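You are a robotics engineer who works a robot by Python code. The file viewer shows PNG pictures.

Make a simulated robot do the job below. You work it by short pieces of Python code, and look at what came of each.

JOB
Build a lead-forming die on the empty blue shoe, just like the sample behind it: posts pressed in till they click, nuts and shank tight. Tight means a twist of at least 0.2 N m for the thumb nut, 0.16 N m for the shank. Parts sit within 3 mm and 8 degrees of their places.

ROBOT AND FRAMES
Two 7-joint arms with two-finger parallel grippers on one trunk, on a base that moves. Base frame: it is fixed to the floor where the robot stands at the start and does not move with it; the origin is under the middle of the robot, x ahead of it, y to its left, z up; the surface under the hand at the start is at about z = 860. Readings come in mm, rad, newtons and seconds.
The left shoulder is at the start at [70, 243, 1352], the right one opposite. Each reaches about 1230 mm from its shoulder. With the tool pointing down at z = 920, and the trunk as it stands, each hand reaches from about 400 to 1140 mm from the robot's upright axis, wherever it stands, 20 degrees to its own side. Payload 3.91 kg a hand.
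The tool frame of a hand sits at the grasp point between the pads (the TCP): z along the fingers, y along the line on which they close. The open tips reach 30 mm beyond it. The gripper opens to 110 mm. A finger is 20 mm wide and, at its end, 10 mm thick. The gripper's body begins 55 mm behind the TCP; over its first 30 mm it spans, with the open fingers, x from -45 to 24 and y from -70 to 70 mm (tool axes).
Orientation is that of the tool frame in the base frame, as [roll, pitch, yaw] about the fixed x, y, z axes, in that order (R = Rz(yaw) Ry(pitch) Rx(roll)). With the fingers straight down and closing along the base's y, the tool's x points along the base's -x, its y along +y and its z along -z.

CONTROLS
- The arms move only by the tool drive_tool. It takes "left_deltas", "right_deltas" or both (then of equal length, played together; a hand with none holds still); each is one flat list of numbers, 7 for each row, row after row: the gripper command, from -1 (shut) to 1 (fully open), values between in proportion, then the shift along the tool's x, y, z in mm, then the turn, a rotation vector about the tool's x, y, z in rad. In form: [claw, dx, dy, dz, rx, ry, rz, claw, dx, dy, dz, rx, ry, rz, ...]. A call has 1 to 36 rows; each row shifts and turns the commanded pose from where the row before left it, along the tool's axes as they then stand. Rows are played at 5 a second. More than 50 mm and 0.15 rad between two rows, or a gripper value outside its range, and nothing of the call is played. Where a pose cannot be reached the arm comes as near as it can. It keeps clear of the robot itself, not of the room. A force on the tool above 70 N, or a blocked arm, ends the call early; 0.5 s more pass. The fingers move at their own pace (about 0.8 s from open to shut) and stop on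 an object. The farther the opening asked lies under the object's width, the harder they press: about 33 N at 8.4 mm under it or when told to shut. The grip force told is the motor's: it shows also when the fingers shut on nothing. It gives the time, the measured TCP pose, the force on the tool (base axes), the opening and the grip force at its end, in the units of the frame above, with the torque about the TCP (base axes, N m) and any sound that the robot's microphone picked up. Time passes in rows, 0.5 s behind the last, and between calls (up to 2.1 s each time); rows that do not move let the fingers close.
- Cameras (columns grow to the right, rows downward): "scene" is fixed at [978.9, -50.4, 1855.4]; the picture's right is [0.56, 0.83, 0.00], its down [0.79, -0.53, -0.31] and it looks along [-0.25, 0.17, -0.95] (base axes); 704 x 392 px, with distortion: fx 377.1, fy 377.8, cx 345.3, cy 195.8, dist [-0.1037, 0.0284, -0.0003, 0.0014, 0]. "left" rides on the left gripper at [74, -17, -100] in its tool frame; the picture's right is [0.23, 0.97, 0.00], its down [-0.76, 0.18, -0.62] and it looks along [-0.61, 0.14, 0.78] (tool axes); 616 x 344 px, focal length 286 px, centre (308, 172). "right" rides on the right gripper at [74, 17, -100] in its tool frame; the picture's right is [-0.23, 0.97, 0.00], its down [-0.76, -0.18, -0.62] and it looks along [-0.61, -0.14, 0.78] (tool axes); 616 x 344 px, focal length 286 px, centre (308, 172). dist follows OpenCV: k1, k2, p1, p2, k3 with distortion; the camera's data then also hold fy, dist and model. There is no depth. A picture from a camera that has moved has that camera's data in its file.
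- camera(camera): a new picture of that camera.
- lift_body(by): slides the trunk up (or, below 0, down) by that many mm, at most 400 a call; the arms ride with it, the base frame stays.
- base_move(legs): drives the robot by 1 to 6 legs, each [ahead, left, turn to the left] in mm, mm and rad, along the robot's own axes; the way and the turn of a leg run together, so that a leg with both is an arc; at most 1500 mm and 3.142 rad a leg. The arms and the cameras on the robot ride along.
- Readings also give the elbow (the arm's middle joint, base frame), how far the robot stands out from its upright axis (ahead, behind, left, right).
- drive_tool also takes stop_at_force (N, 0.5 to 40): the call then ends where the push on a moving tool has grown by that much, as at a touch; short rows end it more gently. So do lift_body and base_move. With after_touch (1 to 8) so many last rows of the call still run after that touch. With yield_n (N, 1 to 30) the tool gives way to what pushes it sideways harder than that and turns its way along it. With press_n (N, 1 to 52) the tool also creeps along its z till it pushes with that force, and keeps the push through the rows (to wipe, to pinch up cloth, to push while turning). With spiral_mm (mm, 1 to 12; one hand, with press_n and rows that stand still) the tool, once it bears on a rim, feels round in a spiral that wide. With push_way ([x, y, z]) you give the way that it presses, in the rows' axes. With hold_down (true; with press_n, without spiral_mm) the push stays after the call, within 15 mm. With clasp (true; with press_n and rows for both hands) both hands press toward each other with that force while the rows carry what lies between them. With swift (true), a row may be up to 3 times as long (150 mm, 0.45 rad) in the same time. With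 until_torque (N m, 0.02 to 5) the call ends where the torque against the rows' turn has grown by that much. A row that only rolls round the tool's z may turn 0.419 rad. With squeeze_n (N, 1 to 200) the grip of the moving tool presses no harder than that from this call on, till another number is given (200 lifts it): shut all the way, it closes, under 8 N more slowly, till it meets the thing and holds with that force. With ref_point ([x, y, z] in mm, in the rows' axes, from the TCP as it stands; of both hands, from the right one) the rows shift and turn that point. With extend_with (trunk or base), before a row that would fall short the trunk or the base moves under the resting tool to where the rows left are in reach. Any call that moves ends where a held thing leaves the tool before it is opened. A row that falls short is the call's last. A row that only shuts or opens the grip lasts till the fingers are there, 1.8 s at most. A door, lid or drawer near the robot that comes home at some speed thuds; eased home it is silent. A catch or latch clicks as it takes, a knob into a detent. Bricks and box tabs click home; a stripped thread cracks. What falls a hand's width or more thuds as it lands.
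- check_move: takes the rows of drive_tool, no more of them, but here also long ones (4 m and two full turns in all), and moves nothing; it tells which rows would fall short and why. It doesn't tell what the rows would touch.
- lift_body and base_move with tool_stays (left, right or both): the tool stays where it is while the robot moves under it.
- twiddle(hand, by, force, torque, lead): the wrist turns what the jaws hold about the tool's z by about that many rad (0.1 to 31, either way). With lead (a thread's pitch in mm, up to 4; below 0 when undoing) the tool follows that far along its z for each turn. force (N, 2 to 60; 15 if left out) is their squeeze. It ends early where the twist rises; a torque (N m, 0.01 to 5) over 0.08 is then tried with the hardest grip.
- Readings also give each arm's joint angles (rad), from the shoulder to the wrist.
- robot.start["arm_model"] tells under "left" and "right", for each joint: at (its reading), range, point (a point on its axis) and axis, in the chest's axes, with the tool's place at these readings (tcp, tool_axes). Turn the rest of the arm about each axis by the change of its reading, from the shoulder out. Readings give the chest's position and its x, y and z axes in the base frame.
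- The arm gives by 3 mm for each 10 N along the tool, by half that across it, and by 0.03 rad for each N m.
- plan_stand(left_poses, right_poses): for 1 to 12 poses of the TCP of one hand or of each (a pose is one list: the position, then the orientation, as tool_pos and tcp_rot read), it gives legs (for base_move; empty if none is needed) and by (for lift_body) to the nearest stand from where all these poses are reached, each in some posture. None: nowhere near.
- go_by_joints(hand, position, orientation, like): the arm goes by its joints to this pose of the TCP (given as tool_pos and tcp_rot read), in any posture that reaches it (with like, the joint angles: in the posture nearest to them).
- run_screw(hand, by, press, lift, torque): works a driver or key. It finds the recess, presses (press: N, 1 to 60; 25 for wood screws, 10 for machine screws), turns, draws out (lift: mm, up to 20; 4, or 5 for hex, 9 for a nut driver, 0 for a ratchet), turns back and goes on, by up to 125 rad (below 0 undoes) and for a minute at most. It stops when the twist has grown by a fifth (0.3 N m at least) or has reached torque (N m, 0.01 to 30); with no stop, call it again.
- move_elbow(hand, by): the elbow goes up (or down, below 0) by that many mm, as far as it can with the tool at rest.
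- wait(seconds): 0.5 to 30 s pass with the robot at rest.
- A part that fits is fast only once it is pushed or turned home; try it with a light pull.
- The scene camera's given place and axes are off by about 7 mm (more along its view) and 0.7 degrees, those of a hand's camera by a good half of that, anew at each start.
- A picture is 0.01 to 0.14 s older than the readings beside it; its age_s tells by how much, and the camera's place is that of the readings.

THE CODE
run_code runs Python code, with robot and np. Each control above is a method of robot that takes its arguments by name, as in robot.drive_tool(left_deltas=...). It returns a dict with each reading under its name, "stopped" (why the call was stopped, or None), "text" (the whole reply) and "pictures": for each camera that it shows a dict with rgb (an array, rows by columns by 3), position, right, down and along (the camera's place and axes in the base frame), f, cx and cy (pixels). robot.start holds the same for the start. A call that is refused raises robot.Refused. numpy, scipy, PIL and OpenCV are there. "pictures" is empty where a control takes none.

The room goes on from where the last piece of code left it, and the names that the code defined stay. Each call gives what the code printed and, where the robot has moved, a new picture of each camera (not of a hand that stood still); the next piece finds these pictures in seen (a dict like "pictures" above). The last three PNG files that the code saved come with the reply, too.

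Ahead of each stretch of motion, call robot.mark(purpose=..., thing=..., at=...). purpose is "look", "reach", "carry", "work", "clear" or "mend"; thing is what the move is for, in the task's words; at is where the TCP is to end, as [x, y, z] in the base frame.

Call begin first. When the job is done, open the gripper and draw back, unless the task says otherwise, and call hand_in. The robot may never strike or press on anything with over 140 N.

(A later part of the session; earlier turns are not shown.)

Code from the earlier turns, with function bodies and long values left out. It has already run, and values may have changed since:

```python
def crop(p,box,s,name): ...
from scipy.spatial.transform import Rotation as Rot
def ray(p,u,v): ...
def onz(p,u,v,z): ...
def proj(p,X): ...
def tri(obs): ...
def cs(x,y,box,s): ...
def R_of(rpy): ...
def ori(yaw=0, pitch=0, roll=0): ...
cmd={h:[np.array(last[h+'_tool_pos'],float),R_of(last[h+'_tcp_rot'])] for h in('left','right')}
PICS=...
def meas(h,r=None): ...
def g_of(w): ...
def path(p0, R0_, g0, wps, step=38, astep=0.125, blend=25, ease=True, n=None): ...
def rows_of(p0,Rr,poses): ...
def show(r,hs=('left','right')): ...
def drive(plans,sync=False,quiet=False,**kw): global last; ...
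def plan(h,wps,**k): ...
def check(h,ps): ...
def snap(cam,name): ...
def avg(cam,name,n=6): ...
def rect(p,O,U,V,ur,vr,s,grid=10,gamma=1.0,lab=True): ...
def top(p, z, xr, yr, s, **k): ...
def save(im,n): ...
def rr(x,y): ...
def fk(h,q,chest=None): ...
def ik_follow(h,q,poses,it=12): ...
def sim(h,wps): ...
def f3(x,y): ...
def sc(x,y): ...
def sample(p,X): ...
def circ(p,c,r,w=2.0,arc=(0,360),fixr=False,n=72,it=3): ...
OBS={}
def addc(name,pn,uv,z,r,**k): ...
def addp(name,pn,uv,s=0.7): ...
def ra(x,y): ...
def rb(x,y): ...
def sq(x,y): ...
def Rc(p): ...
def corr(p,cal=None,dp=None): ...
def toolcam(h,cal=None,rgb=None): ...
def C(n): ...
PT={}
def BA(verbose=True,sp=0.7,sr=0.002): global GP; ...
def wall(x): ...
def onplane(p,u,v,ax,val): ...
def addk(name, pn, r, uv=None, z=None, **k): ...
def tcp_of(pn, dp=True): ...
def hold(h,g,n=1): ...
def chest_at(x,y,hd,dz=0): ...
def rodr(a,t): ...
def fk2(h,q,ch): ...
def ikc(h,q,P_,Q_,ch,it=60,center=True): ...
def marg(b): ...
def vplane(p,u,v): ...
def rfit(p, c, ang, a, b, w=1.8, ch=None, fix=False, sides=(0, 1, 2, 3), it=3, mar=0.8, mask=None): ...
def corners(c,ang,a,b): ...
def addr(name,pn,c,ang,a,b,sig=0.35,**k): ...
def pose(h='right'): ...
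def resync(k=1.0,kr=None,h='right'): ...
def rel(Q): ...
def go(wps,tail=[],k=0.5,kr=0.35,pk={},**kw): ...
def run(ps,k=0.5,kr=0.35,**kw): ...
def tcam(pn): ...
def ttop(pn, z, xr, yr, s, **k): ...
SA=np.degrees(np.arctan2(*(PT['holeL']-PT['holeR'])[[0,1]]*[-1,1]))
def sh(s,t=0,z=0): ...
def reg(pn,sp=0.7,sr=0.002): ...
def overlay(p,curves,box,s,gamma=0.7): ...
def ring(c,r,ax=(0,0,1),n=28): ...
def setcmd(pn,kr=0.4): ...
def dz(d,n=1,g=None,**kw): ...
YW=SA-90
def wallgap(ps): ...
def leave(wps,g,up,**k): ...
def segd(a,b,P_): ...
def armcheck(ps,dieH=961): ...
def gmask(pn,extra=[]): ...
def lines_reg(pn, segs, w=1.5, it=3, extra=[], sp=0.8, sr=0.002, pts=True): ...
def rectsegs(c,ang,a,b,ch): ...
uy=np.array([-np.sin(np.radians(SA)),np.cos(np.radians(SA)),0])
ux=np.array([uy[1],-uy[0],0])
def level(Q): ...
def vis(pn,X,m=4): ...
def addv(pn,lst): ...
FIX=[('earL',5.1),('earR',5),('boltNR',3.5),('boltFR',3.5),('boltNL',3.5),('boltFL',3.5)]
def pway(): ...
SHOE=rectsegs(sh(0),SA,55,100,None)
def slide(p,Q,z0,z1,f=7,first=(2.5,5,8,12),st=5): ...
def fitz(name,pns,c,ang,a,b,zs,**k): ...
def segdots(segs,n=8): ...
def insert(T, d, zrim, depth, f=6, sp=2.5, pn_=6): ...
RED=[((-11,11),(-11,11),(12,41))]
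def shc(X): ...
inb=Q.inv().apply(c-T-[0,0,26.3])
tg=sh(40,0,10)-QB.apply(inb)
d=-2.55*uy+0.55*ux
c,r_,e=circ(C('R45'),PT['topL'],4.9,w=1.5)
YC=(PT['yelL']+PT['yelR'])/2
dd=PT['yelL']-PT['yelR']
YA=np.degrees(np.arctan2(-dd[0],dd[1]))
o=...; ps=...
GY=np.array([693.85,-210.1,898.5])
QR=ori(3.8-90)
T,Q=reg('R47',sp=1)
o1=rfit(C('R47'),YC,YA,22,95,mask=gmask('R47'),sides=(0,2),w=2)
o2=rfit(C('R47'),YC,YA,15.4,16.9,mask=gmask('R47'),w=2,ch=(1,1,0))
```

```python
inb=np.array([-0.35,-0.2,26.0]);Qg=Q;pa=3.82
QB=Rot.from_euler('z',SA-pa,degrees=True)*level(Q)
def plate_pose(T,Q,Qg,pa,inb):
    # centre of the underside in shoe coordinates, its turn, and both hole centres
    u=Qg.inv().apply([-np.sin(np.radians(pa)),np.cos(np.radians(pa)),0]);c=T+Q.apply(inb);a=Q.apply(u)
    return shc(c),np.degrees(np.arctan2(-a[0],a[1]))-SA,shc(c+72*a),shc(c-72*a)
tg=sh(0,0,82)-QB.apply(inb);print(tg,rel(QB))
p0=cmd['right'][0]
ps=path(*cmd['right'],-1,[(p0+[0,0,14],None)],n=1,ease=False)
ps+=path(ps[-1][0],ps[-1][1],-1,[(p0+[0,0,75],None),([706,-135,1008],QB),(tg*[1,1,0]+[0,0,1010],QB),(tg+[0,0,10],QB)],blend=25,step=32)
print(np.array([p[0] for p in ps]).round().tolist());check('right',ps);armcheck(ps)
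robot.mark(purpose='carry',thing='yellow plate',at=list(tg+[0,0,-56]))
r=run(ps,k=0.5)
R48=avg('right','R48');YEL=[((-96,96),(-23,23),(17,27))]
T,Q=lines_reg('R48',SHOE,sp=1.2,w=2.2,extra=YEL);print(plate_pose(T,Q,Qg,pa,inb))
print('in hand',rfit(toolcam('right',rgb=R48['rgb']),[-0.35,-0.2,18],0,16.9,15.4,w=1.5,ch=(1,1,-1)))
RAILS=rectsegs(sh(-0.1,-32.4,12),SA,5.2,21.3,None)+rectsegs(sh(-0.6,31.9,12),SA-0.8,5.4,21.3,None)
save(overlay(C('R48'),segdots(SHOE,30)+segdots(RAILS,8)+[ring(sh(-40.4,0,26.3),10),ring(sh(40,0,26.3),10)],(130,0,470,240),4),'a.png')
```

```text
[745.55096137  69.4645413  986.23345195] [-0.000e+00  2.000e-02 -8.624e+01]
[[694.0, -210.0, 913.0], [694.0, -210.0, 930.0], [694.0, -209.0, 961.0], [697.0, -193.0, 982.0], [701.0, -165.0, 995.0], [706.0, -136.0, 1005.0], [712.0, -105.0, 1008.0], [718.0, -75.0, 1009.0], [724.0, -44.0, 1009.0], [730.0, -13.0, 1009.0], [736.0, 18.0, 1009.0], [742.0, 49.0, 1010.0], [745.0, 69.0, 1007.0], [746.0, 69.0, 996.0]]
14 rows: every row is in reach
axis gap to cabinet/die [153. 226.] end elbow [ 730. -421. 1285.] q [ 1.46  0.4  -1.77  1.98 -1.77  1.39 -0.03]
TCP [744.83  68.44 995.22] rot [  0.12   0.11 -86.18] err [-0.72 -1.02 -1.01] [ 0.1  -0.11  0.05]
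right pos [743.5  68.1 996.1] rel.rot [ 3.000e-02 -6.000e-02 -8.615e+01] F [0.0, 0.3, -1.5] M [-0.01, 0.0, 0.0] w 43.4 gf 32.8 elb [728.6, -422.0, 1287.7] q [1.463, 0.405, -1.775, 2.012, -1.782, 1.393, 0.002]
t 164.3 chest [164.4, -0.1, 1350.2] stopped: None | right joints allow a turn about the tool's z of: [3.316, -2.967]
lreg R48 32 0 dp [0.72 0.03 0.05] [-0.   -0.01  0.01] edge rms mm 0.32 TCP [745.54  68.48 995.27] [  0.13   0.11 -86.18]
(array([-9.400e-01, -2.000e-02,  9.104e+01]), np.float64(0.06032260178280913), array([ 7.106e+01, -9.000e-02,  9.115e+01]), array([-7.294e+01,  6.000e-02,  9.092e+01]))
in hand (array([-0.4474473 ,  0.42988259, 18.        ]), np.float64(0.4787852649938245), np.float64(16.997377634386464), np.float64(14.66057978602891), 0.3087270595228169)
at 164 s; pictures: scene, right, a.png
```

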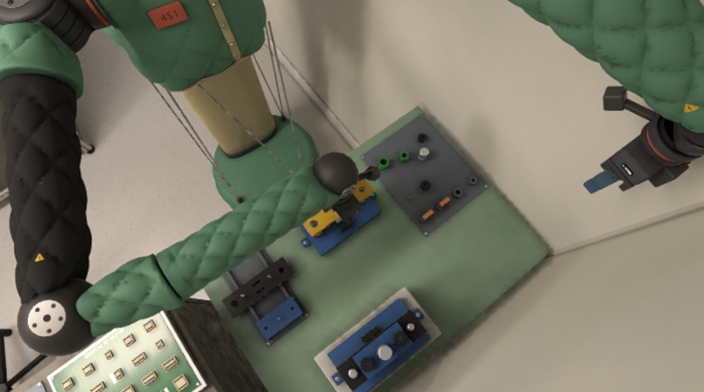

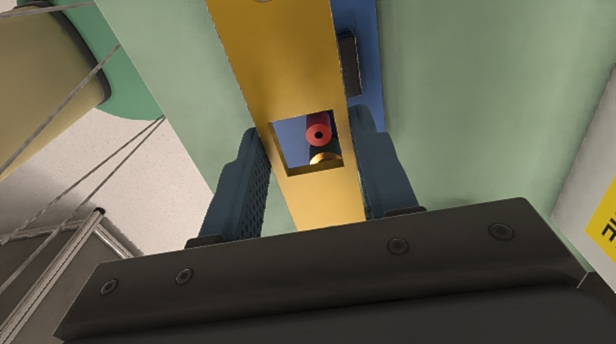

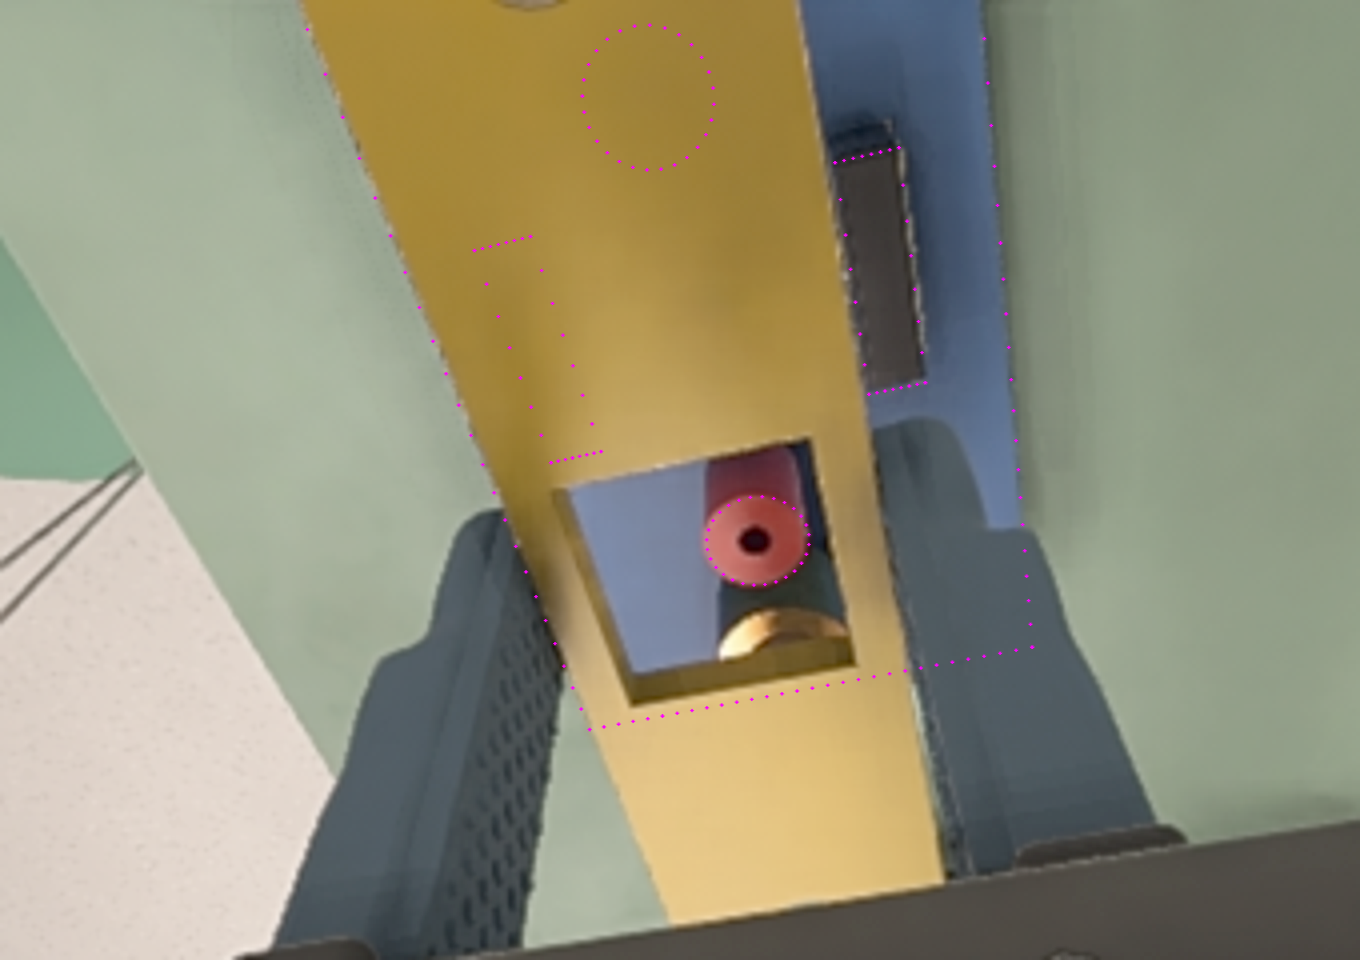

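```python
robot.mark(purpose='work',thing='yellow plate',at=list(tg+[0,0,-56]))
cmd['right'][0]=T.copy();d=0.45*uy-0.25*ux
r=slide(T+d,cmd['right'][1],T[2],tg[2]-55.7-2,f=7,first=(4,7,9.5,12,15,19))
z=0.5*(pose()[0][2]+r['right_tool_pos'][2]);print('depth',tg[2]-z)
```

```text
TCP [745.55  69.33 984.46] rot [ 2.100e-01 -1.000e-02 -8.615e+01] err [ 0.29  0.41 55.92] [-0.06 -0.17  0.07]
right pos [745.6  69.9 985.6] rel.rot [  0.15  -0.17 -86.03] F [0.5, -3.6, -2.7] M [-0.06, -0.02, -0.02] w 43.4 gf 32.9 elb [725.5, -420.2, 1283.2] q [1.45, 0.401, -1.784, 2.005, -1.798, 1.386, 0.0]
t 166.0 chest [164.3, 0.2, 1350.1] stopped: stopped in row 6 (right hand): the force on the tool changed by as much as was asked; the commanded pose now lies on the row's line, as far along as the tool got | right joints allow a turn about the tool's z of: [3.316, -2.967] / stopped in row 6 (right hand): the force on the tool changed by as much as was asked; the commanded pose now lies on the row's line, as far along as the tool got
depth 1.205816551388466
at 166 s; pictures: scene, right
```

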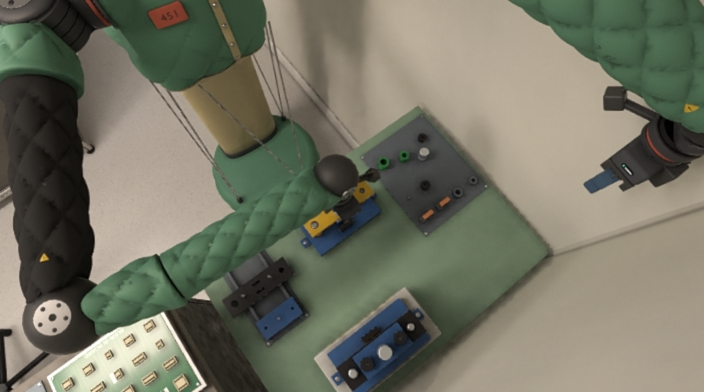

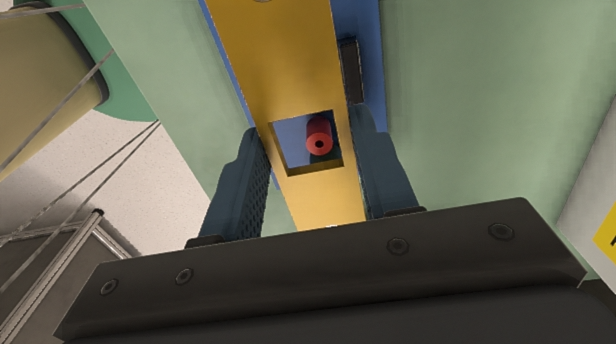

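```python
R49=avg('right','R49')
PT['redR']=sh(-40.4,-0.2,26.3);addk('redR','R49',10,w=1.5)
T,Q=lines_reg('R49',[SHOE[1],SHOE[3]]+RAILS[4:],sp=1.2,w=1.6,extra=YEL);print(plate_pose(T,Q,Qg,pa,inb))
a=[ttop(pn,18,(-80,70),(-30,30),7,grid=5,gamma=0.8) for pn in('R47','R48','R49')];save(np.hstack(a),'a.png')
S4=avg('scene','S4');save(top(C('S4'),968,(700,790),(-40,180),7,grid=10),'b.png')
last=robot.wait(seconds=0.5);print(last['right_mean force'],last['right_moment'])
```

```text
redR R49 [747.64  28.44 904.53] r 10.21 e 0.24 d [-0.19 -0.35  0.  ]
lreg R49 48 1 dp [-0.12 -0.01 -0.47] [ 0.01 -0.01  0.01] edge rms mm 0.24 TCP [745.43  69.32 983.99] [ 2.200e-01 -1.000e-02 -8.614e+01]
(array([-1.500e-01, -3.000e-02,  7.975e+01]), np.float64(0.09732520298877123), array([71.85, -0.15, 79.72]), array([-72.15,   0.09,  79.79]))
[0.24, -2.69, -1.92] [-0.01, -0.02, -0.01]
at 167 s; pictures: scene, a.png, b.png
```

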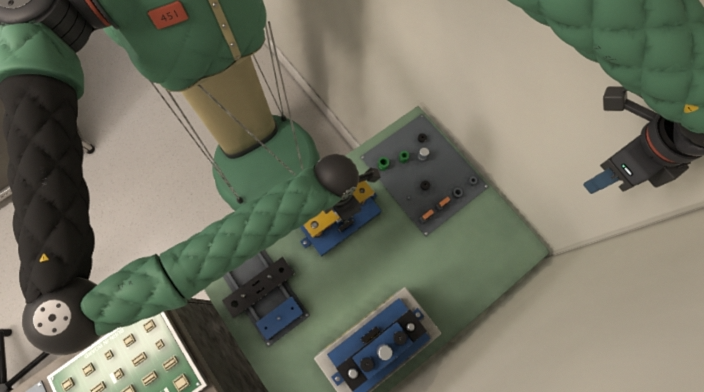

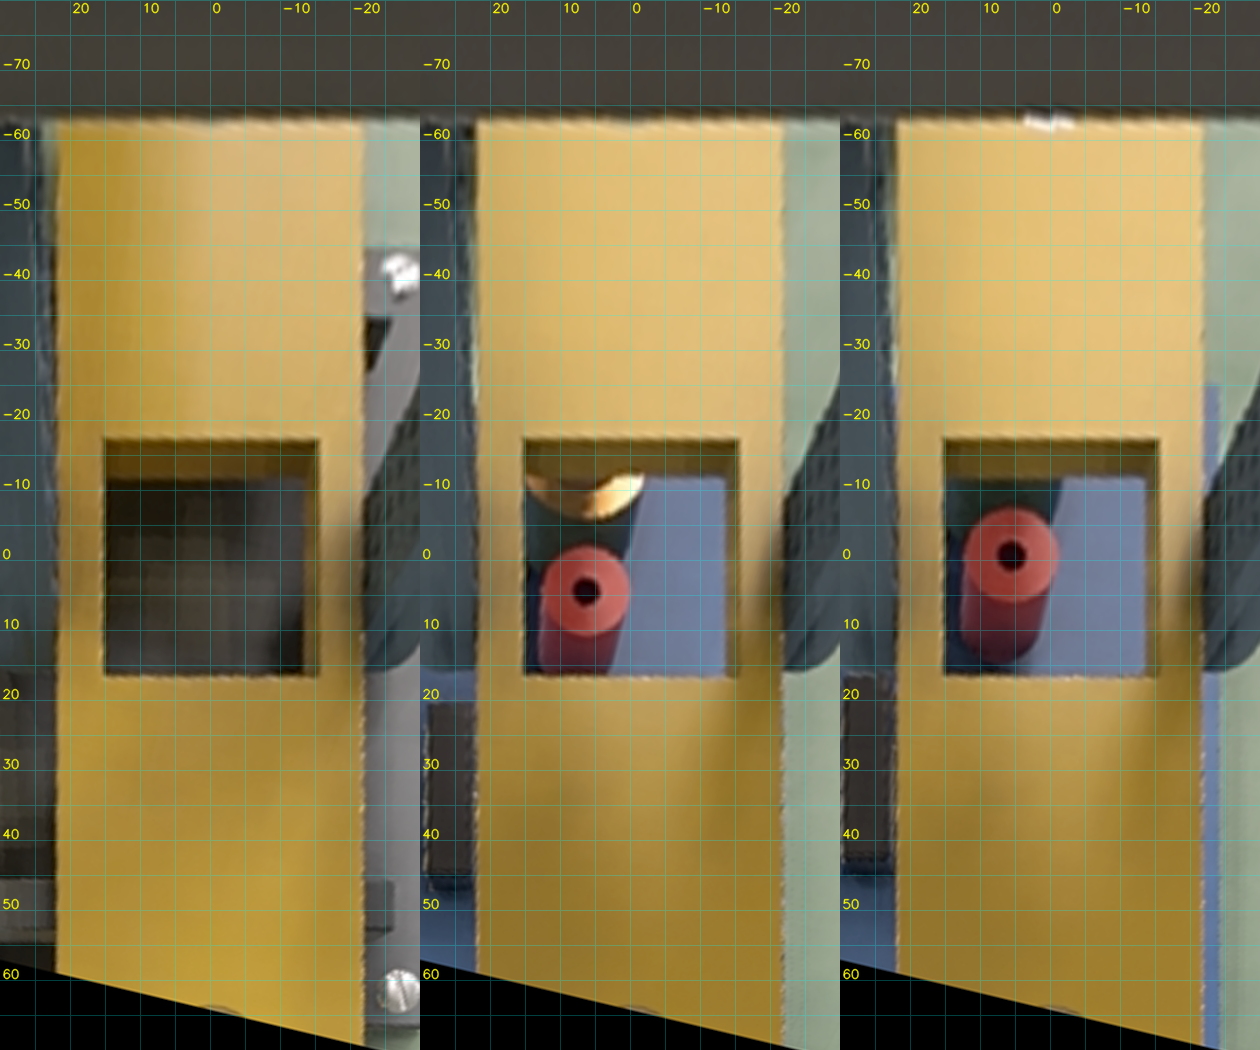

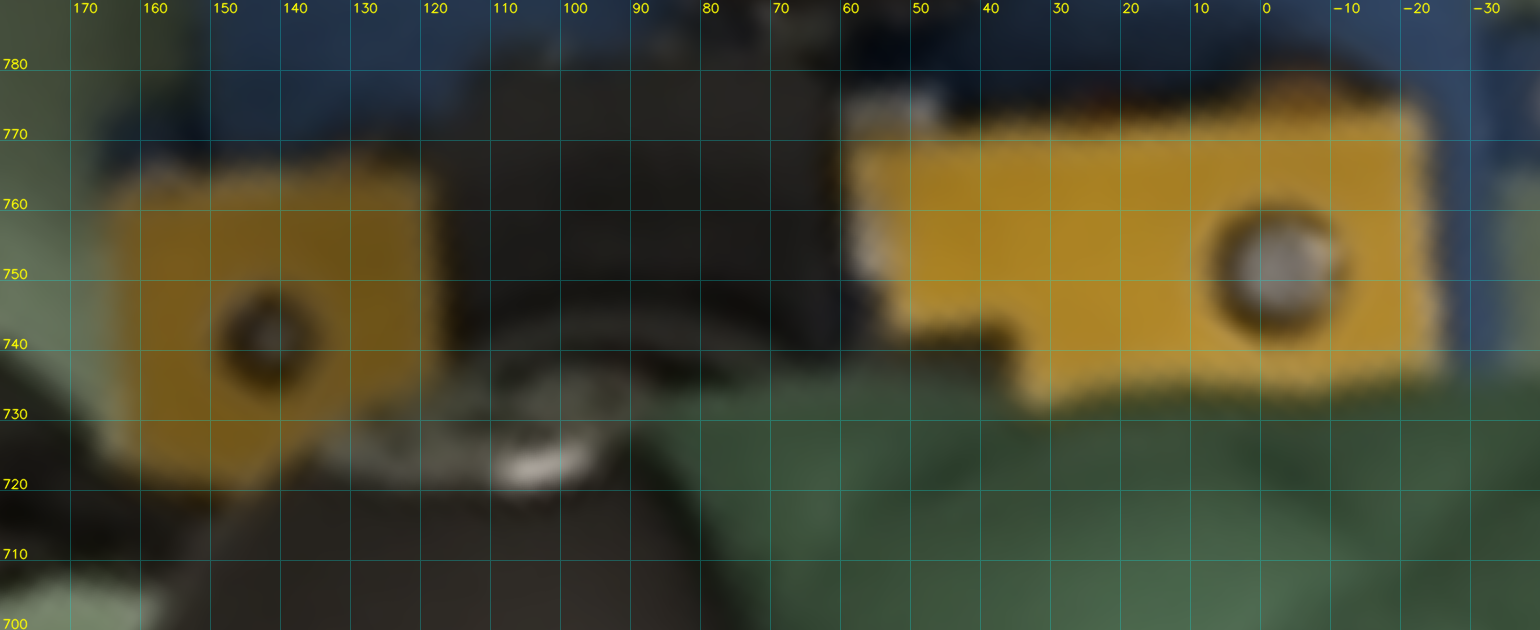

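```python
cmd['right'][0]=T.copy()
r=slide(T-0.5*uy,cmd['right'][1],T[2],tg[2]-55.7-2,f=9,first=(1,3,6,10))
z=0.5*(pose()[0][2]+r['right_tool_pos'][2]);print('depth',tg[2]-z)
```

```text
TCP [746.34  68.51 930.91] rot [ 7.00e-02 -2.00e-02 -8.62e+01] err [ 0.88 -0.31  2.37] [-0.02  0.14 -0.05]
right pos [745.5  69.7 930.5] rel.rot [-3.000e-02  0.000e+00 -8.609e+01] F [-2.3, -2.3, 1.1] M [-0.06, 0.05, 0.02] w 43.4 gf 32.7 elb [724.0, -415.3, 1248.3] q [1.389, 0.391, -1.822, 1.962, -1.866, 1.346, -0.012]
t 169.5 chest [164.0, 0.1, 1350.2] stopped: None | right joints allow a turn about the tool's z of: [3.316, -2.967]
depth 55.53032386160089
at 170 s; pictures: scene, right
```

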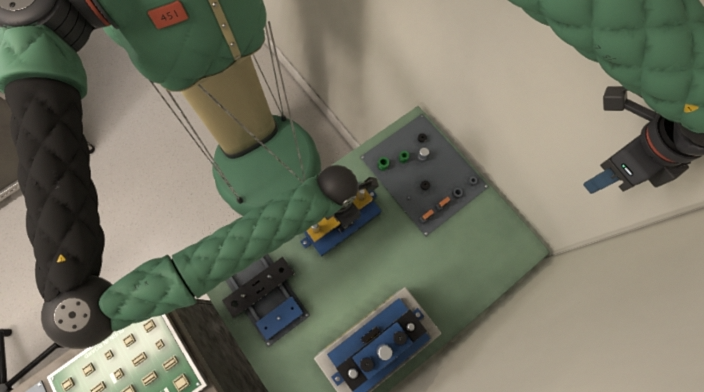

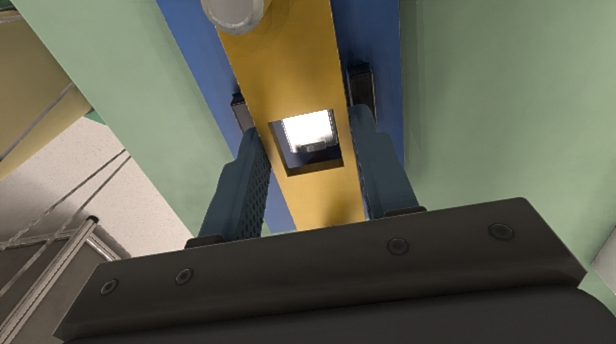

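```python
for n in('spr1','spr2'):
    X,e=tri([(C(k[1]),*OBS[k][0]) for k in OBS if k[0]==n and k[1][0]!='S']);print(n,X.round(2),PT[n].round(2),[k[1] for k in OBS if k[0]==n],e)
R50=avg('right','R50');T,Q=lines_reg('R50',[SHOE[1],SHOE[3]],sp=1.2,w=2,extra=YEL);print(plate_pose(T,Q,Qg,pa,inb))
GS=np.array([699.5,314.2,903.0]);QR=ori(YW)
cmd['right']=[T.copy(),cmd['right'][1]]
o,ps=leave([([722,200,1004],QR,g_of(42)),(GS+[0,0,70],QR,g_of(38)),(GS+[0,0,34],QR,g_of(38))],g_of(54),74,blend=25)
print(np.array([p[0] for p in ps]).round().tolist());check('right',o+ps);armcheck(ps)
robot.mark(purpose='clear',thing='yellow plate',at=list(cmd['right'][0]+[0,0,74]))
run(o,k=0,kr=0)
robot.mark(purpose='reach',thing='small spring',at=list(GS))
r=run(ps,k=0.5)
R51=avg('right','R51');addv('R51',FIX+[('nut2',3.1),('nut1',3.1),('shank',12.9)]);T,Q=reg('R51',sp=1)
for z in(890,892):print(circ(C('R51'),[699.5,314.2,z],7.3,w=1.5),circ(C('R51'),[699.5,314.2,z],13,w=1.5))
crop(R51,(150,0,470,230),3,'a.png')
```

```text
spr1 [684.18 254.45 890.7 ] [683.99 254.39 890.83] ['S1', 'R3', 'R30', 'R31'] [array([-0.1,  0.1]), array([-0.1, -0. ]), array([ 0. , -0.1])]
spr2 [698.84 314.63 890.93] [698.85 314.6  890.83] ['L1', 'S1', 'R27', 'R30', 'R31'] [array([0., 0.]), array([-0.1, -0. ]), array([-0., -0.]), array([ 0.1, -0.1])]
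lreg R50 58 0 dp [-0.48 -0.03  0.13] [-0.    0.   -0.04] edge rms mm 0.13 TCP [745.86  68.48 931.04] [ 7.000e-02 -2.000e-02 -8.624e+01]
(array([-1.03,  0.27, 26.81]), np.float64(3.432497891653341e-05), array([70.97,  0.27, 26.75]), array([-73.03,   0.27,  26.86]))
[[746.0, 68.0, 952.0], [746.0, 69.0, 989.0], [742.0, 90.0, 1005.0], [735.0, 127.0, 1005.0], [728.0, 165.0, 1004.0], [722.0, 201.0, 1002.0], [715.0, 237.0, 994.0], [708.0, 273.0, 984.0], [701.0, 307.0, 973.0], [700.0, 314.0, 950.0], [700.0, 314.0, 937.0]]
12 rows: every row is in reach
axis gap to cabinet/die [232. 180.] end elbow [ 744. -176. 1226.] q [ 1.35 -0.06 -1.79  1.63 -1.81  1.39  0.1 ]
TCP [744.15  68.4  930.06] rot [-1.000e-02  1.100e-01 -8.607e+01] err [-1.7  -0.08 -0.98] [0.11 0.23 0.08]
right pos [744.5  68.6 929.7] rel.rot [ -0.15   0.   -86.09] F [-0.2, 0.9, 0.2] M [-0.03, 0.01, 0.0] w 54.3 gf 0.1 elb [723.0, -414.8, 1250.9] q [1.388, 0.394, -1.822, 1.963, -1.866, 1.346, -0.014]
t 171.3 chest [164.2, 0.4, 1350.2] stopped: None | right joints allow a turn about the tool's z of: [3.316, -2.967]
TCP [699.06 316.7  937.68] rot [ -0.21   0.22 -86.17] err [-0.44  2.5   0.68] [0.21 0.22 0.05]
right pos [700.3 315.8 938.7] rel.rot [ -0.21   0.17 -86.21] F [0.6, 0.5, -0.4] M [0.0, 0.0, -0.01] w 38.4 gf 0.0 elb [748.0, -174.7, 1233.2] q [1.365, -0.059, -1.785, 1.658, -1.805, 1.388, 0.124]
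t 174.8 chest [164.9, 4.0, 1349.5] stopped: None | right joints allow a turn about the tool's z of: [3.316, -3.142]
skip boltFR [907.2 240.6 863.2] 5.25 0.41
skip shank [724.7 361.5 905.4] 12.13 0.5
reg R51 1 dp [ 0.63 -0.23  0.43] [-0.   -0.02 -0.01] rms 0.02 TCP [699.69 316.47 938.1 ] [ -0.19   0.22 -86.18]
(array([698.70176564, 314.12985591, 890.        ]), np.float64(7.308879526693869), 0.07109665171053697) (array([698.78843965, 314.12558707, 890.        ]), np.float64(13.068610786719606), 0.08567198416438346)
(array([698.89286776, 315.19582485, 892.        ]), np.float64(7.211300886604471), 0.07015275353159671) (array([698.97757781, 315.19256369, 892.        ]), np.float64(12.893067500004806), 0.08392733460718202)
at 175 s; pictures: scene, right, a.png
```

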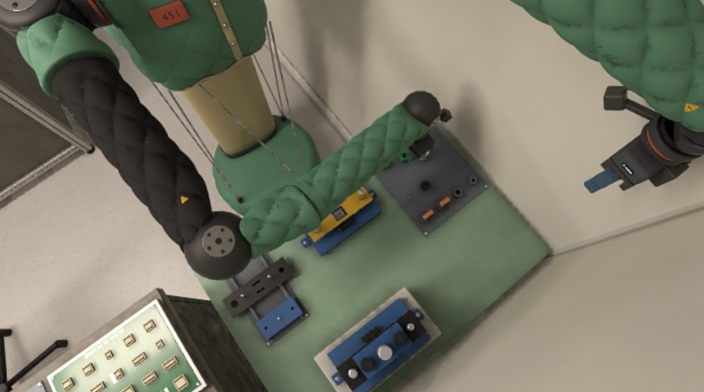

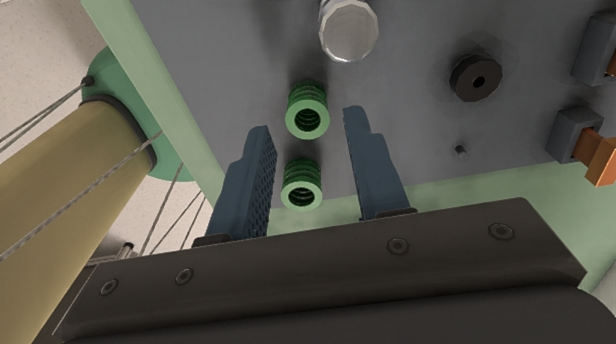

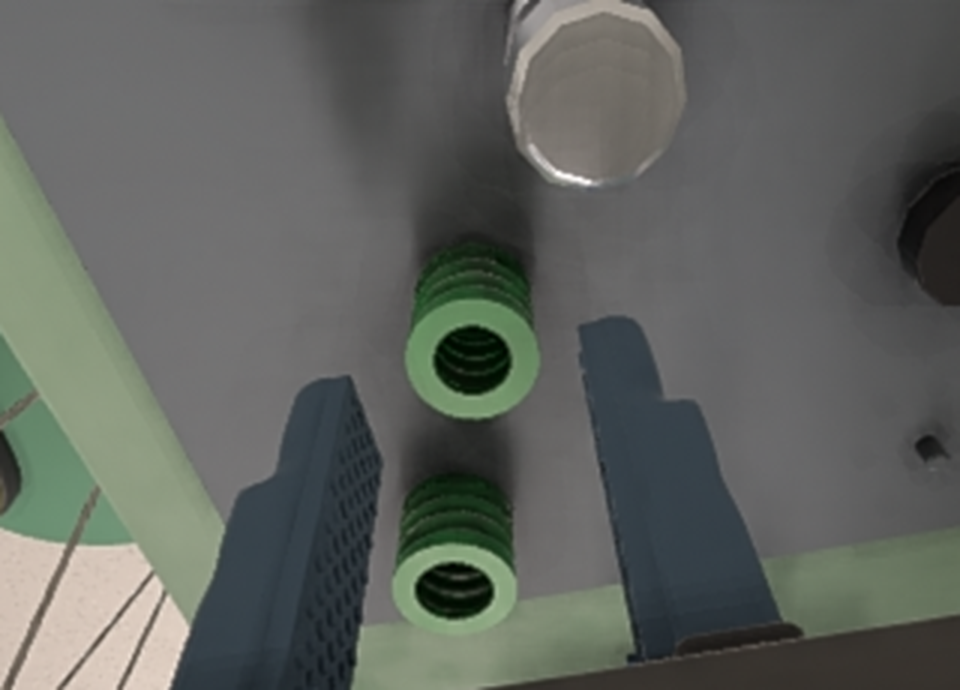

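```python
cmd['right'][0]=0.3*cmd['right'][0]+0.7*T
GS=np.array([698.8,314.6,901.0])
r=go([(GS,QR,g_of(36))],tail=[-1],pk=dict(step=20),k=0.5)
R52=avg('right','R52');addv('R52',FIX+[('nut2',3.1),('spr1',15)]);T,Q=reg('R52',sp=1)
c,r_,e=circ(C('R52'),[698.8,314.6,890.8],7.3,w=1.5);print(c,r_,e,circ(C('R52'),c,13,w=1.2));inh=Q.inv().apply(c-T);print(inh)
assert 22<r['right_width']<27 and e<0.3
inb=Q.inv().apply(c-T-[0,0,28.5]);QB=level(Q)
TOPL=sh(71.4,-0.4,82);TOPR=sh(-72.2,-0.1,82)
tg=TOPL-QB.apply(inb);print(inb,tg,rel(QB))
p0=cmd['right'][0]
ps=plan('right',[(p0+[0,0,65],None),(tg+[-6,28,28],QB),(tg+[0,0,28],QB),(tg+[0,0,10],QB)],blend=24,step=34)
print(np.array([p[0] for p in ps]).round().tolist());check('right',ps);armcheck(ps)
robot.mark(purpose='carry',thing='small spring',at=list(tg+[0,0,-48]))
r=run(ps,k=0.5)
R53=avg('right','R53');SPR=[((-15,15),(-15,15),(9,40))]
addv('R53',FIX)
T,Q=lines_reg('R53',[SHOE[1],SHOE[3]],sp=1.2,w=2.2,extra=SPR);print('bottom',shc(T+Q.apply(inb)))
save(overlay(C('R53'),segdots(SHOE,30)+[ring(PT['earL'],5,n=12),ring(T+Q.apply(inb),13),ring(TOPL,5),ring(sh(72,0,34.3),7.3)],(170,0,450,210),5),'a.png')
```

```text
TCP [699.18 312.69 898.59] rot [  0.12  -0.25 -86.11] err [ 0.38 -1.91 -2.41] [-0.24 -0.14  0.11]
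right pos [698.5 313.6 898.6] rel.rot [ 3.000e-02 -2.900e-01 -8.621e+01] F [-0.1, -0.6, -0.2] M [0.0, -0.03, -0.01] w 24.6 gf 32.9 elb [738.5, -170.0, 1212.4] q [1.328, -0.063, -1.826, 1.628, -1.843, 1.358, 0.117]
t 176.6 chest [164.9, 4.1, 1349.4] stopped: None | right joints allow a turn about the tool's z of: [3.491, -3.142]
reg R52 1 dp [ 0.27  0.84 -0.22] [0.   0.   0.01] rms 0.02 TCP [699.45 313.53 898.37] [  0.12  -0.25 -86.09]
[699.46038463 313.61667806 890.8       ] 7.289638319658927 0.091871157036775 (array([699.31620853, 313.58930697, 890.8       ]), np.float64(13.02088235307546), 0.25130599150359256)
[1.20386004e-01 1.91506084e-03 7.56514211e+00]
[ 0.24480496 -0.05723769 36.06480914] [740.33041262 140.24717612 996.29885355] [  0.    -0.25 -86.09]
[[699.0, 314.0, 917.0], [699.0, 313.0, 948.0], [703.0, 299.0, 970.0], [709.0, 271.0, 982.0], [716.0, 243.0, 994.0], [723.0, 214.0, 1005.0], [730.0, 186.0, 1017.0], [737.0, 157.0, 1024.0], [740.0, 140.0, 1017.0], [740.0, 140.0, 1006.0]]
10 rows: every row is in reach
axis gap to cabinet/die [275. 182.] end elbow [ 745. -355. 1284.] q [ 1.46  0.28 -1.75  1.92 -1.75  1.41  0.02]
TCP [ 740.61  138.13 1005.36] rot [ 8.00e-02 -2.20e-01 -8.61e+01] err [ 0.28 -2.11 -0.94] [ 0.03 -0.07 -0.01]
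right pos [ 739.2  138.6 1005.5] rel.rot [ 3.000e-02 -2.300e-01 -8.615e+01] F [-0.5, -0.3, 0.1] M [0.03, 0.0, 0.02] w 24.6 gf 33.0 elb [746.1, -358.2, 1283.3] q [1.456, 0.276, -1.745, 1.937, -1.761, 1.424, 0.049]
t 179.7 chest [165.3, 1.7, 1350.5] stopped: None | right joints allow a turn about the tool's z of: [3.142, -2.967]
lreg R53 74 0 dp [-0.81 -0.04 -0.23] [-0.    0.01 -0.1 ] edge rms mm 0.23 TCP [ 739.8   138.1  1005.13] [ 6.000e-02 -2.200e-01 -8.619e+01]
bottom [69.31 -1.03 90.84]
at 180 s; pictures: scene, right, a.png
```

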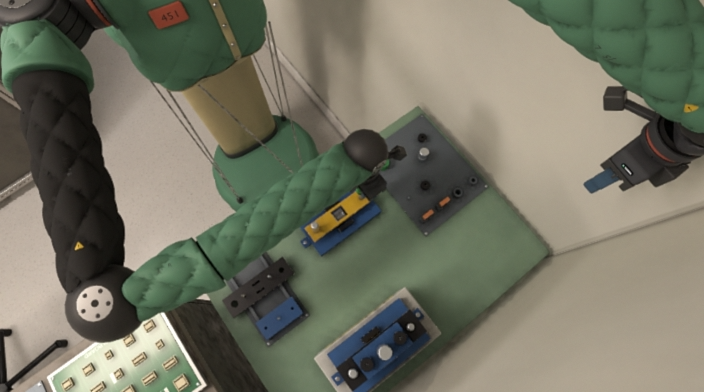

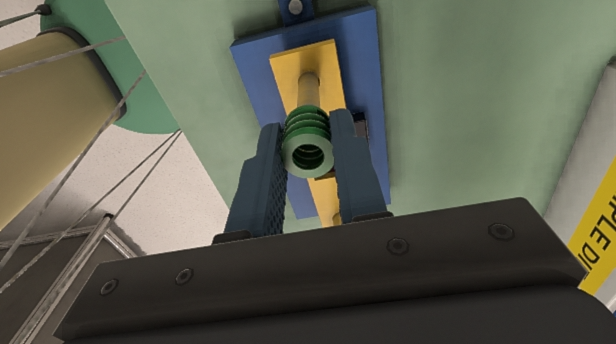

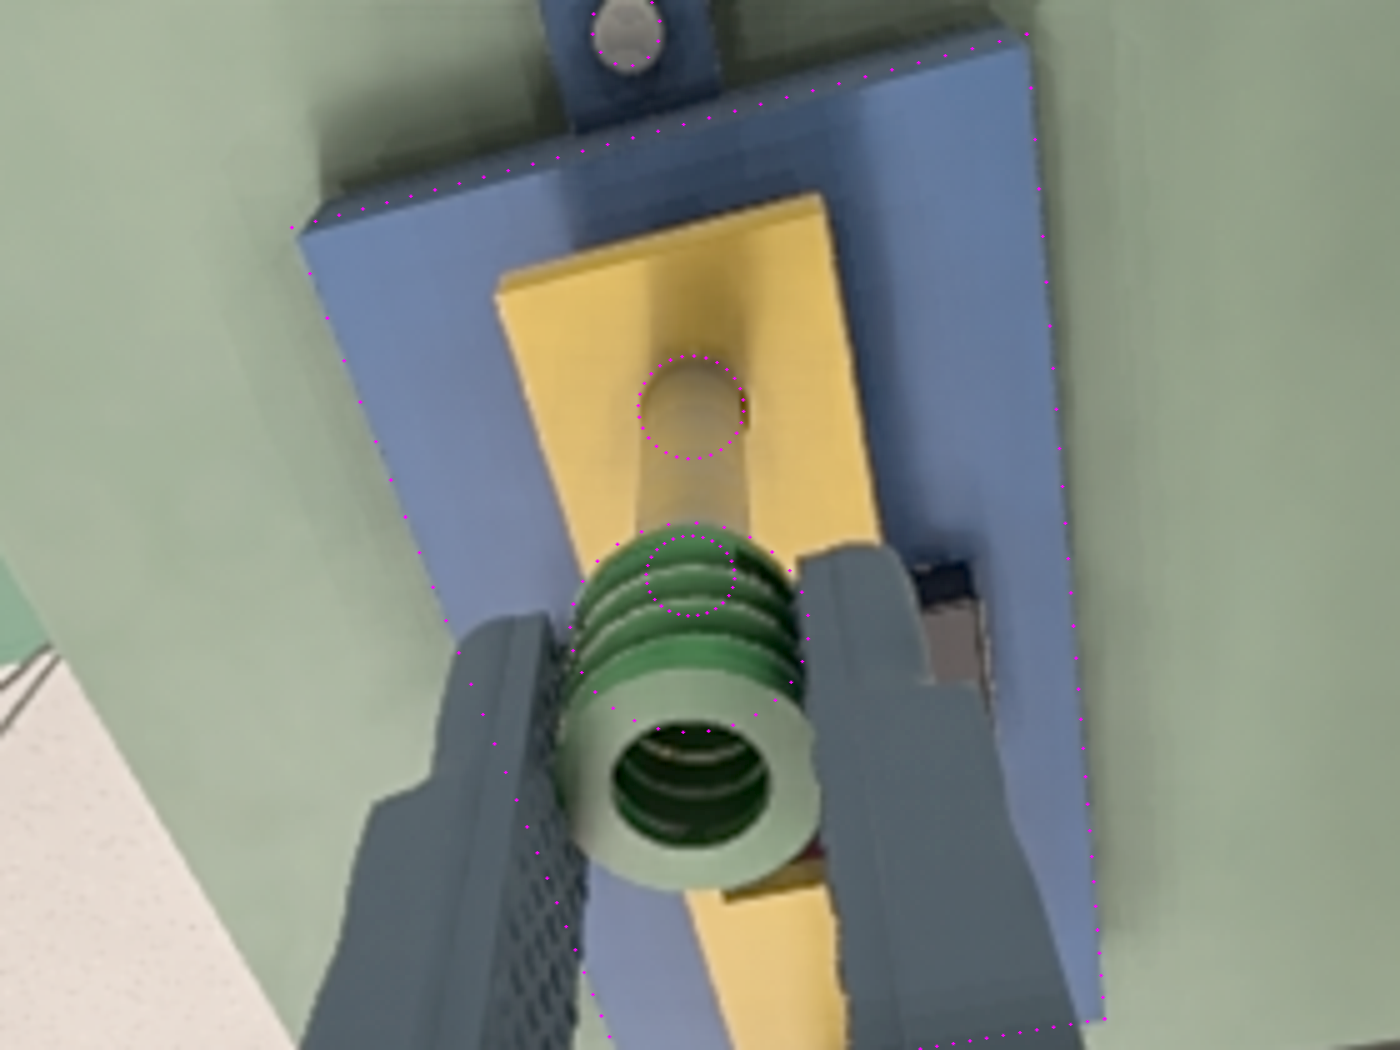

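```python
addp('shoeNL','R53',cs(298,235,(170,0),5),0.35);addp('shoeFL','R53',cs(1028,46,(170,0),5),0.4);addp('shoeFR','R53',cs(1104,1019,(170,0),5),0.5);addp('earL','R53',cs(629,36,(170,0),5),0.4)
T,Q=lines_reg('R53',[SHOE[1],SHOE[3]],sp=1.2,w=2.2,extra=SPR);b=T+Q.apply(inb);print('bottom',shc(b))
d=(TOPL-b)*[1,1,0];print(d)
robot.mark(purpose='work',thing='small spring',at=list(tg+[0,0,-47.5]))
cmd['right'][0]=T.copy();h=T[2]-tg[2]
r=slide(T+0.85*d,cmd['right'][1],T[2],tg[2]-47.5-2.5,f=7,first=(h*0.4,h-2.5,h,h+2.5,h+6))
z=0.5*(pose()[0][2]+r['right_tool_pos'][2]);print('depth',tg[2]-z)
```

```text
lreg R53 73 4 dp [-0.96  1.17 -0.19] [-0.01  0.   -0.08] edge rms mm 0.23 TCP [ 739.65  139.31 1005.17] [ 7.000e-02 -2.400e-01 -8.617e+01]
bottom [70.51 -1.1  90.87]
[ 0.63518435  0.92914484 -0.        ]
TCP [739.98 140.8  948.69] rot [ 8.000e-02 -2.400e-01 -8.613e+01] err [-0.21  0.71  2.39] [-0.   -0.05 -0.03]
right pos [739.2 139.8 949. ] rel.rot [  0.09  -0.23 -86.26] F [0.2, -0.5, 5.2] M [-0.03, 0.0, 0.02] w 24.6 gf 33.2 elb [740.8, -347.7, 1253.4] q [1.403, 0.262, -1.798, 1.894, -1.826, 1.375, 0.04]
t 182.8 chest [165.0, 1.6, 1350.5] stopped: None | right joints allow a turn about the tool's z of: [3.316, -2.967]
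depth 47.45299452658651
at 183 s; pictures: scene, right
```

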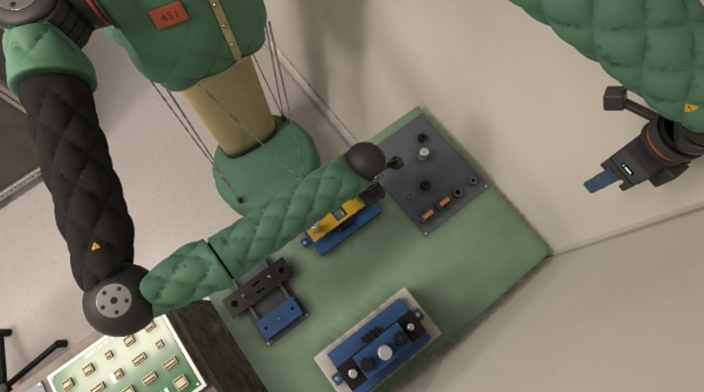

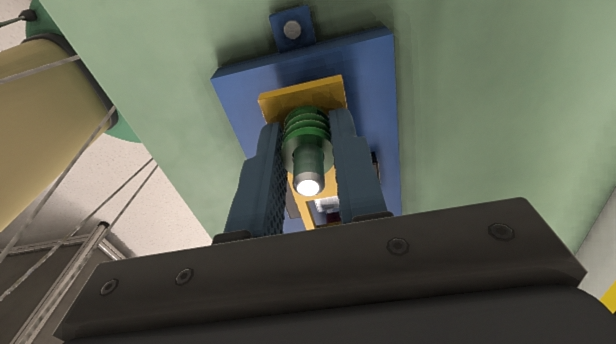

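```python
GS=np.array([684.1,254.45,901.5]);QR=ori(YW)
p=np.array([739.9,140.3,948.8]);cmd['right']=[p-[0,0,1.8],cmd['right'][1]]
o=[(p.copy(),cmd['right'][1],g_of(40))]
ps=path(p,cmd['right'][1],g_of(40),[(p+32*uy+[0,0,16],QR,g_of(42)),(GS+[3,-8,55],QR,g_of(42)),(GS+[0,0,34],QR,g_of(42))],blend=10,step=30)
print(np.array([p[0] for p in ps]).round().tolist());check('right',o+ps);armcheck(ps)
robot.mark(purpose='clear',thing='small spring',at=list(p+32*uy+[0,0,16]))
run(o,k=0.3,kr=0)
robot.mark(purpose='reach',thing='large spring',at=list(GS))
r=run(ps,k=0.5)
R54=avg('right','R54');addv('R54',FIX+[('spr1',15),('nut2',3.1)]);T,Q=reg('R54',sp=1)
print(circ(C('R54'),PT['spr1'],9.3,w=1.5))
```

```text
[[739.0, 153.0, 955.0], [735.0, 176.0, 964.0], [720.0, 198.0, 962.0], [705.0, 220.0, 959.0], [691.0, 241.0, 957.0], [685.0, 251.0, 944.0], [684.0, 254.0, 936.0]]
8 rows: every row is in reach
axis gap to cabinet/die [245. 183.] end elbow [ 746. -235. 1226.] q [ 1.36  0.05 -1.8   1.78 -1.84  1.39  0.14]
TCP [739.96 141.7  947.25] rot [ 4.000e-02 -2.000e-01 -8.624e+01] err [ 0.06  1.4  -1.55] [ 0.04 -0.01 -0.15]
right pos [740.  141.6 948.3] rel.rot [  0.09  -0.23 -86.26] F [0.1, -0.3, 0.7] M [-0.01, 0.01, 0.0] w 40.5 gf 0.0 elb [744.5, -348.0, 1255.1] q [1.403, 0.26, -1.798, 1.894, -1.826, 1.374, 0.04]
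t 183.5 chest [165.5, 1.8, 1350.3] stopped: None | right joints allow a turn about the tool's z of: [3.316, -2.967]
TCP [686.29 254.58 935.9 ] rot [ -0.11  -0.13 -86.16] err [2.19 0.13 0.4 ] [-0.14  0.1   0.06]
right pos [684.8 254.1 935.4] rel.rot [ -0.21  -0.34 -86.15] F [0.6, 0.1, -0.1] M [0.02, -0.01, 0.01] w 42.5 gf 0.1 elb [748.7, -233.8, 1225.9] q [1.36, 0.049, -1.794, 1.798, -1.841, 1.401, 0.159]
t 185.9 chest [164.3, 1.9, 1350.6] stopped: None | right joints allow a turn about the tool's z of: [3.142, -3.142]
reg R54 1 dp [-1.28 -0.09  0.12] [-0.    0.01  0.  ] rms 0.03 TCP [685.01 254.5  936.02] [ -0.12  -0.13 -86.16]
(array([684.07259156, 254.20652331, 890.83407855]), np.float64(9.298258019655806), 0.09706983826186844)
at 186 s; pictures: scene, right
```

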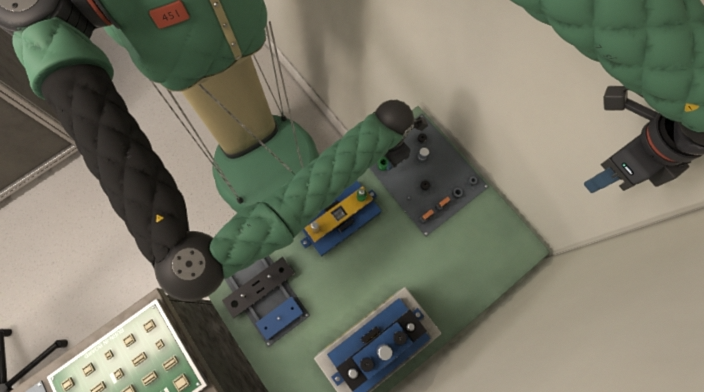

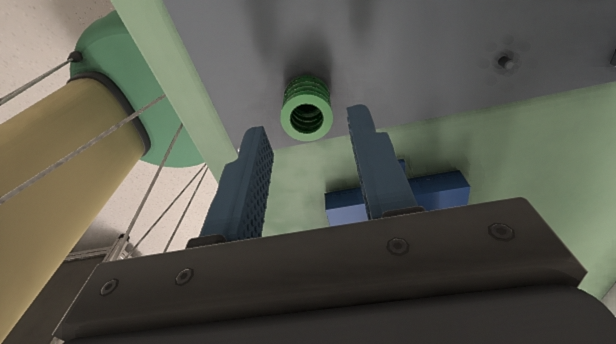

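```python
cmd['right'][0]=0.3*cmd['right'][0]+0.7*T
GS=np.array([684.05,254.3,901.5])
r=go([(GS,QR,g_of(40))],tail=[-1],pk=dict(step=20),k=0.5)
R55=avg('right','R55');addv('R55',FIX);T,Q=tcp_of('R55');T[2]=0.5*(T[2]+r['right_tool_pos'][2])
def inhand_circ(pn,x0,z0,r_in,r_out):
    tc=toolcam('right',rgb=PICS[pn]['rgb']);c,r_,e=circ(tc,[x0,0,z0],r_in,w=1.8);return c,r_,e,circ(tc,c,r_out,w=1.2)
o=inhand_circ('R55',0,T[2]-890.8,9.3,15);print(T,o);inh=o[0]
assert 26<r['right_width']<31 and o[2]<0.3
inb=inh+Q.inv().apply([0,0,-28.5]);QB=level(Q)
tg=TOPR-QB.apply(inb);print(inb,tg,rel(QB))
p0=cmd['right'][0]
ps=plan('right',[(p0+[0,0,62],None),([702,185,1016],QB),(tg*[1,1,0]+[0,0,1022],QB),(tg+[0,0,10],QB)],blend=24,step=34)
print(np.array([p[0] for p in ps]).round().tolist());check('right',ps);armcheck(ps)
robot.mark(purpose='carry',thing='large spring',at=list(tg+[0,0,-48]))
r=run(ps,k=0.5)
R56=avg('right','R56');SPR=[((-16,16),(-16,16),(9,41))]
T,Q=lines_reg('R56',[SHOE[1],SHOE[3]],sp=1.2,w=2.2,extra=SPR);print('bottom',shc(T+Q.apply(inb)))
save(overlay(C('R56'),segdots(SHOE,30)+segdots(RAILS)+[ring(T+Q.apply(inb),15),ring(TOPR,7),ring(sh(-72,0,34.3),9.3)],(170,0,450,210),5),'a.png')
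```

```text
TCP [683.07 254.2  902.33] rot [-5.000e-02 -1.600e-01 -8.649e+01] err [-0.98 -0.1   0.83] [-0.17  0.04 -0.27]
right pos [683.2 254.  901.9] rel.rot [-9.000e-02 -6.000e-02 -8.649e+01] F [-0.3, -0.2, 2.3] M [-0.02, -0.02, -0.01] w 28.6 gf 33.3 elb [741.8, -228.6, 1208.7] q [1.323, 0.044, -1.824, 1.77, -1.88, 1.372, 0.159]
t 187.5 chest [164.0, 1.7, 1350.7] stopped: None | right joints allow a turn about the tool's z of: [3.316, -3.142]
[683.06828513 254.20473723 902.11276308] (array([-0.91898572, -0.09195767, 11.31276308]), np.float64(9.348520177980756), 0.08703595888760106, (array([-0.8605169 , -0.16994626, 11.31276308]), np.float64(15.010011790333982), 0.2707692880822608))
[-0.83766752 -0.066684   39.81263586] [ 750.04220088   -1.98381938 1000.04340307] [ -0.    -0.16 -86.49]
[[684.0, 254.0, 920.0], [684.0, 253.0, 953.0], [688.0, 236.0, 978.0], [695.0, 210.0, 997.0], [703.0, 183.0, 1013.0], [711.0, 151.0, 1017.0], [719.0, 119.0, 1018.0], [727.0, 87.0, 1019.0], [736.0, 54.0, 1020.0], [744.0, 22.0, 1021.0], [750.0, -1.0, 1020.0], [750.0, -2.0, 1010.0]]
12 rows: every row is in reach
axis gap to cabinet/die [251. 174.] end elbow [ 696. -492. 1293.] q [ 1.46  0.55 -1.76  2.06 -1.77  1.4  -0.09]
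TCP [ 750.32   -3.56 1008.71] rot [-4.000e-02  8.000e-02 -8.652e+01] err [ 0.28 -1.57 -1.34] [ 0.24  0.06 -0.03]
right pos [ 750.2   -2.7 1010.6] rel.rot [-9.000e-02  6.000e-02 -8.649e+01] F [0.7, -0.7, -0.3] M [0.0, 0.0, 0.0] w 28.6 gf 32.5 elb [699.3, -492.1, 1298.1] q [1.468, 0.548, -1.759, 2.087, -1.778, 1.407, -0.068]
t 191.1 chest [164.9, -2.0, 1352.2] stopped: None | right joints allow a turn about the tool's z of: [3.142, -2.967]
lreg R56 46 0 dp [-0.86 -0.04  1.06] [0.   0.02 0.01] edge rms mm 0.18 TCP [ 749.46   -3.6  1009.77] [-6.00e-02  8.00e-02 -8.65e+01]
bottom [-73.6   -0.83  91.72]
at 191 s; pictures: scene, right, a.png
```

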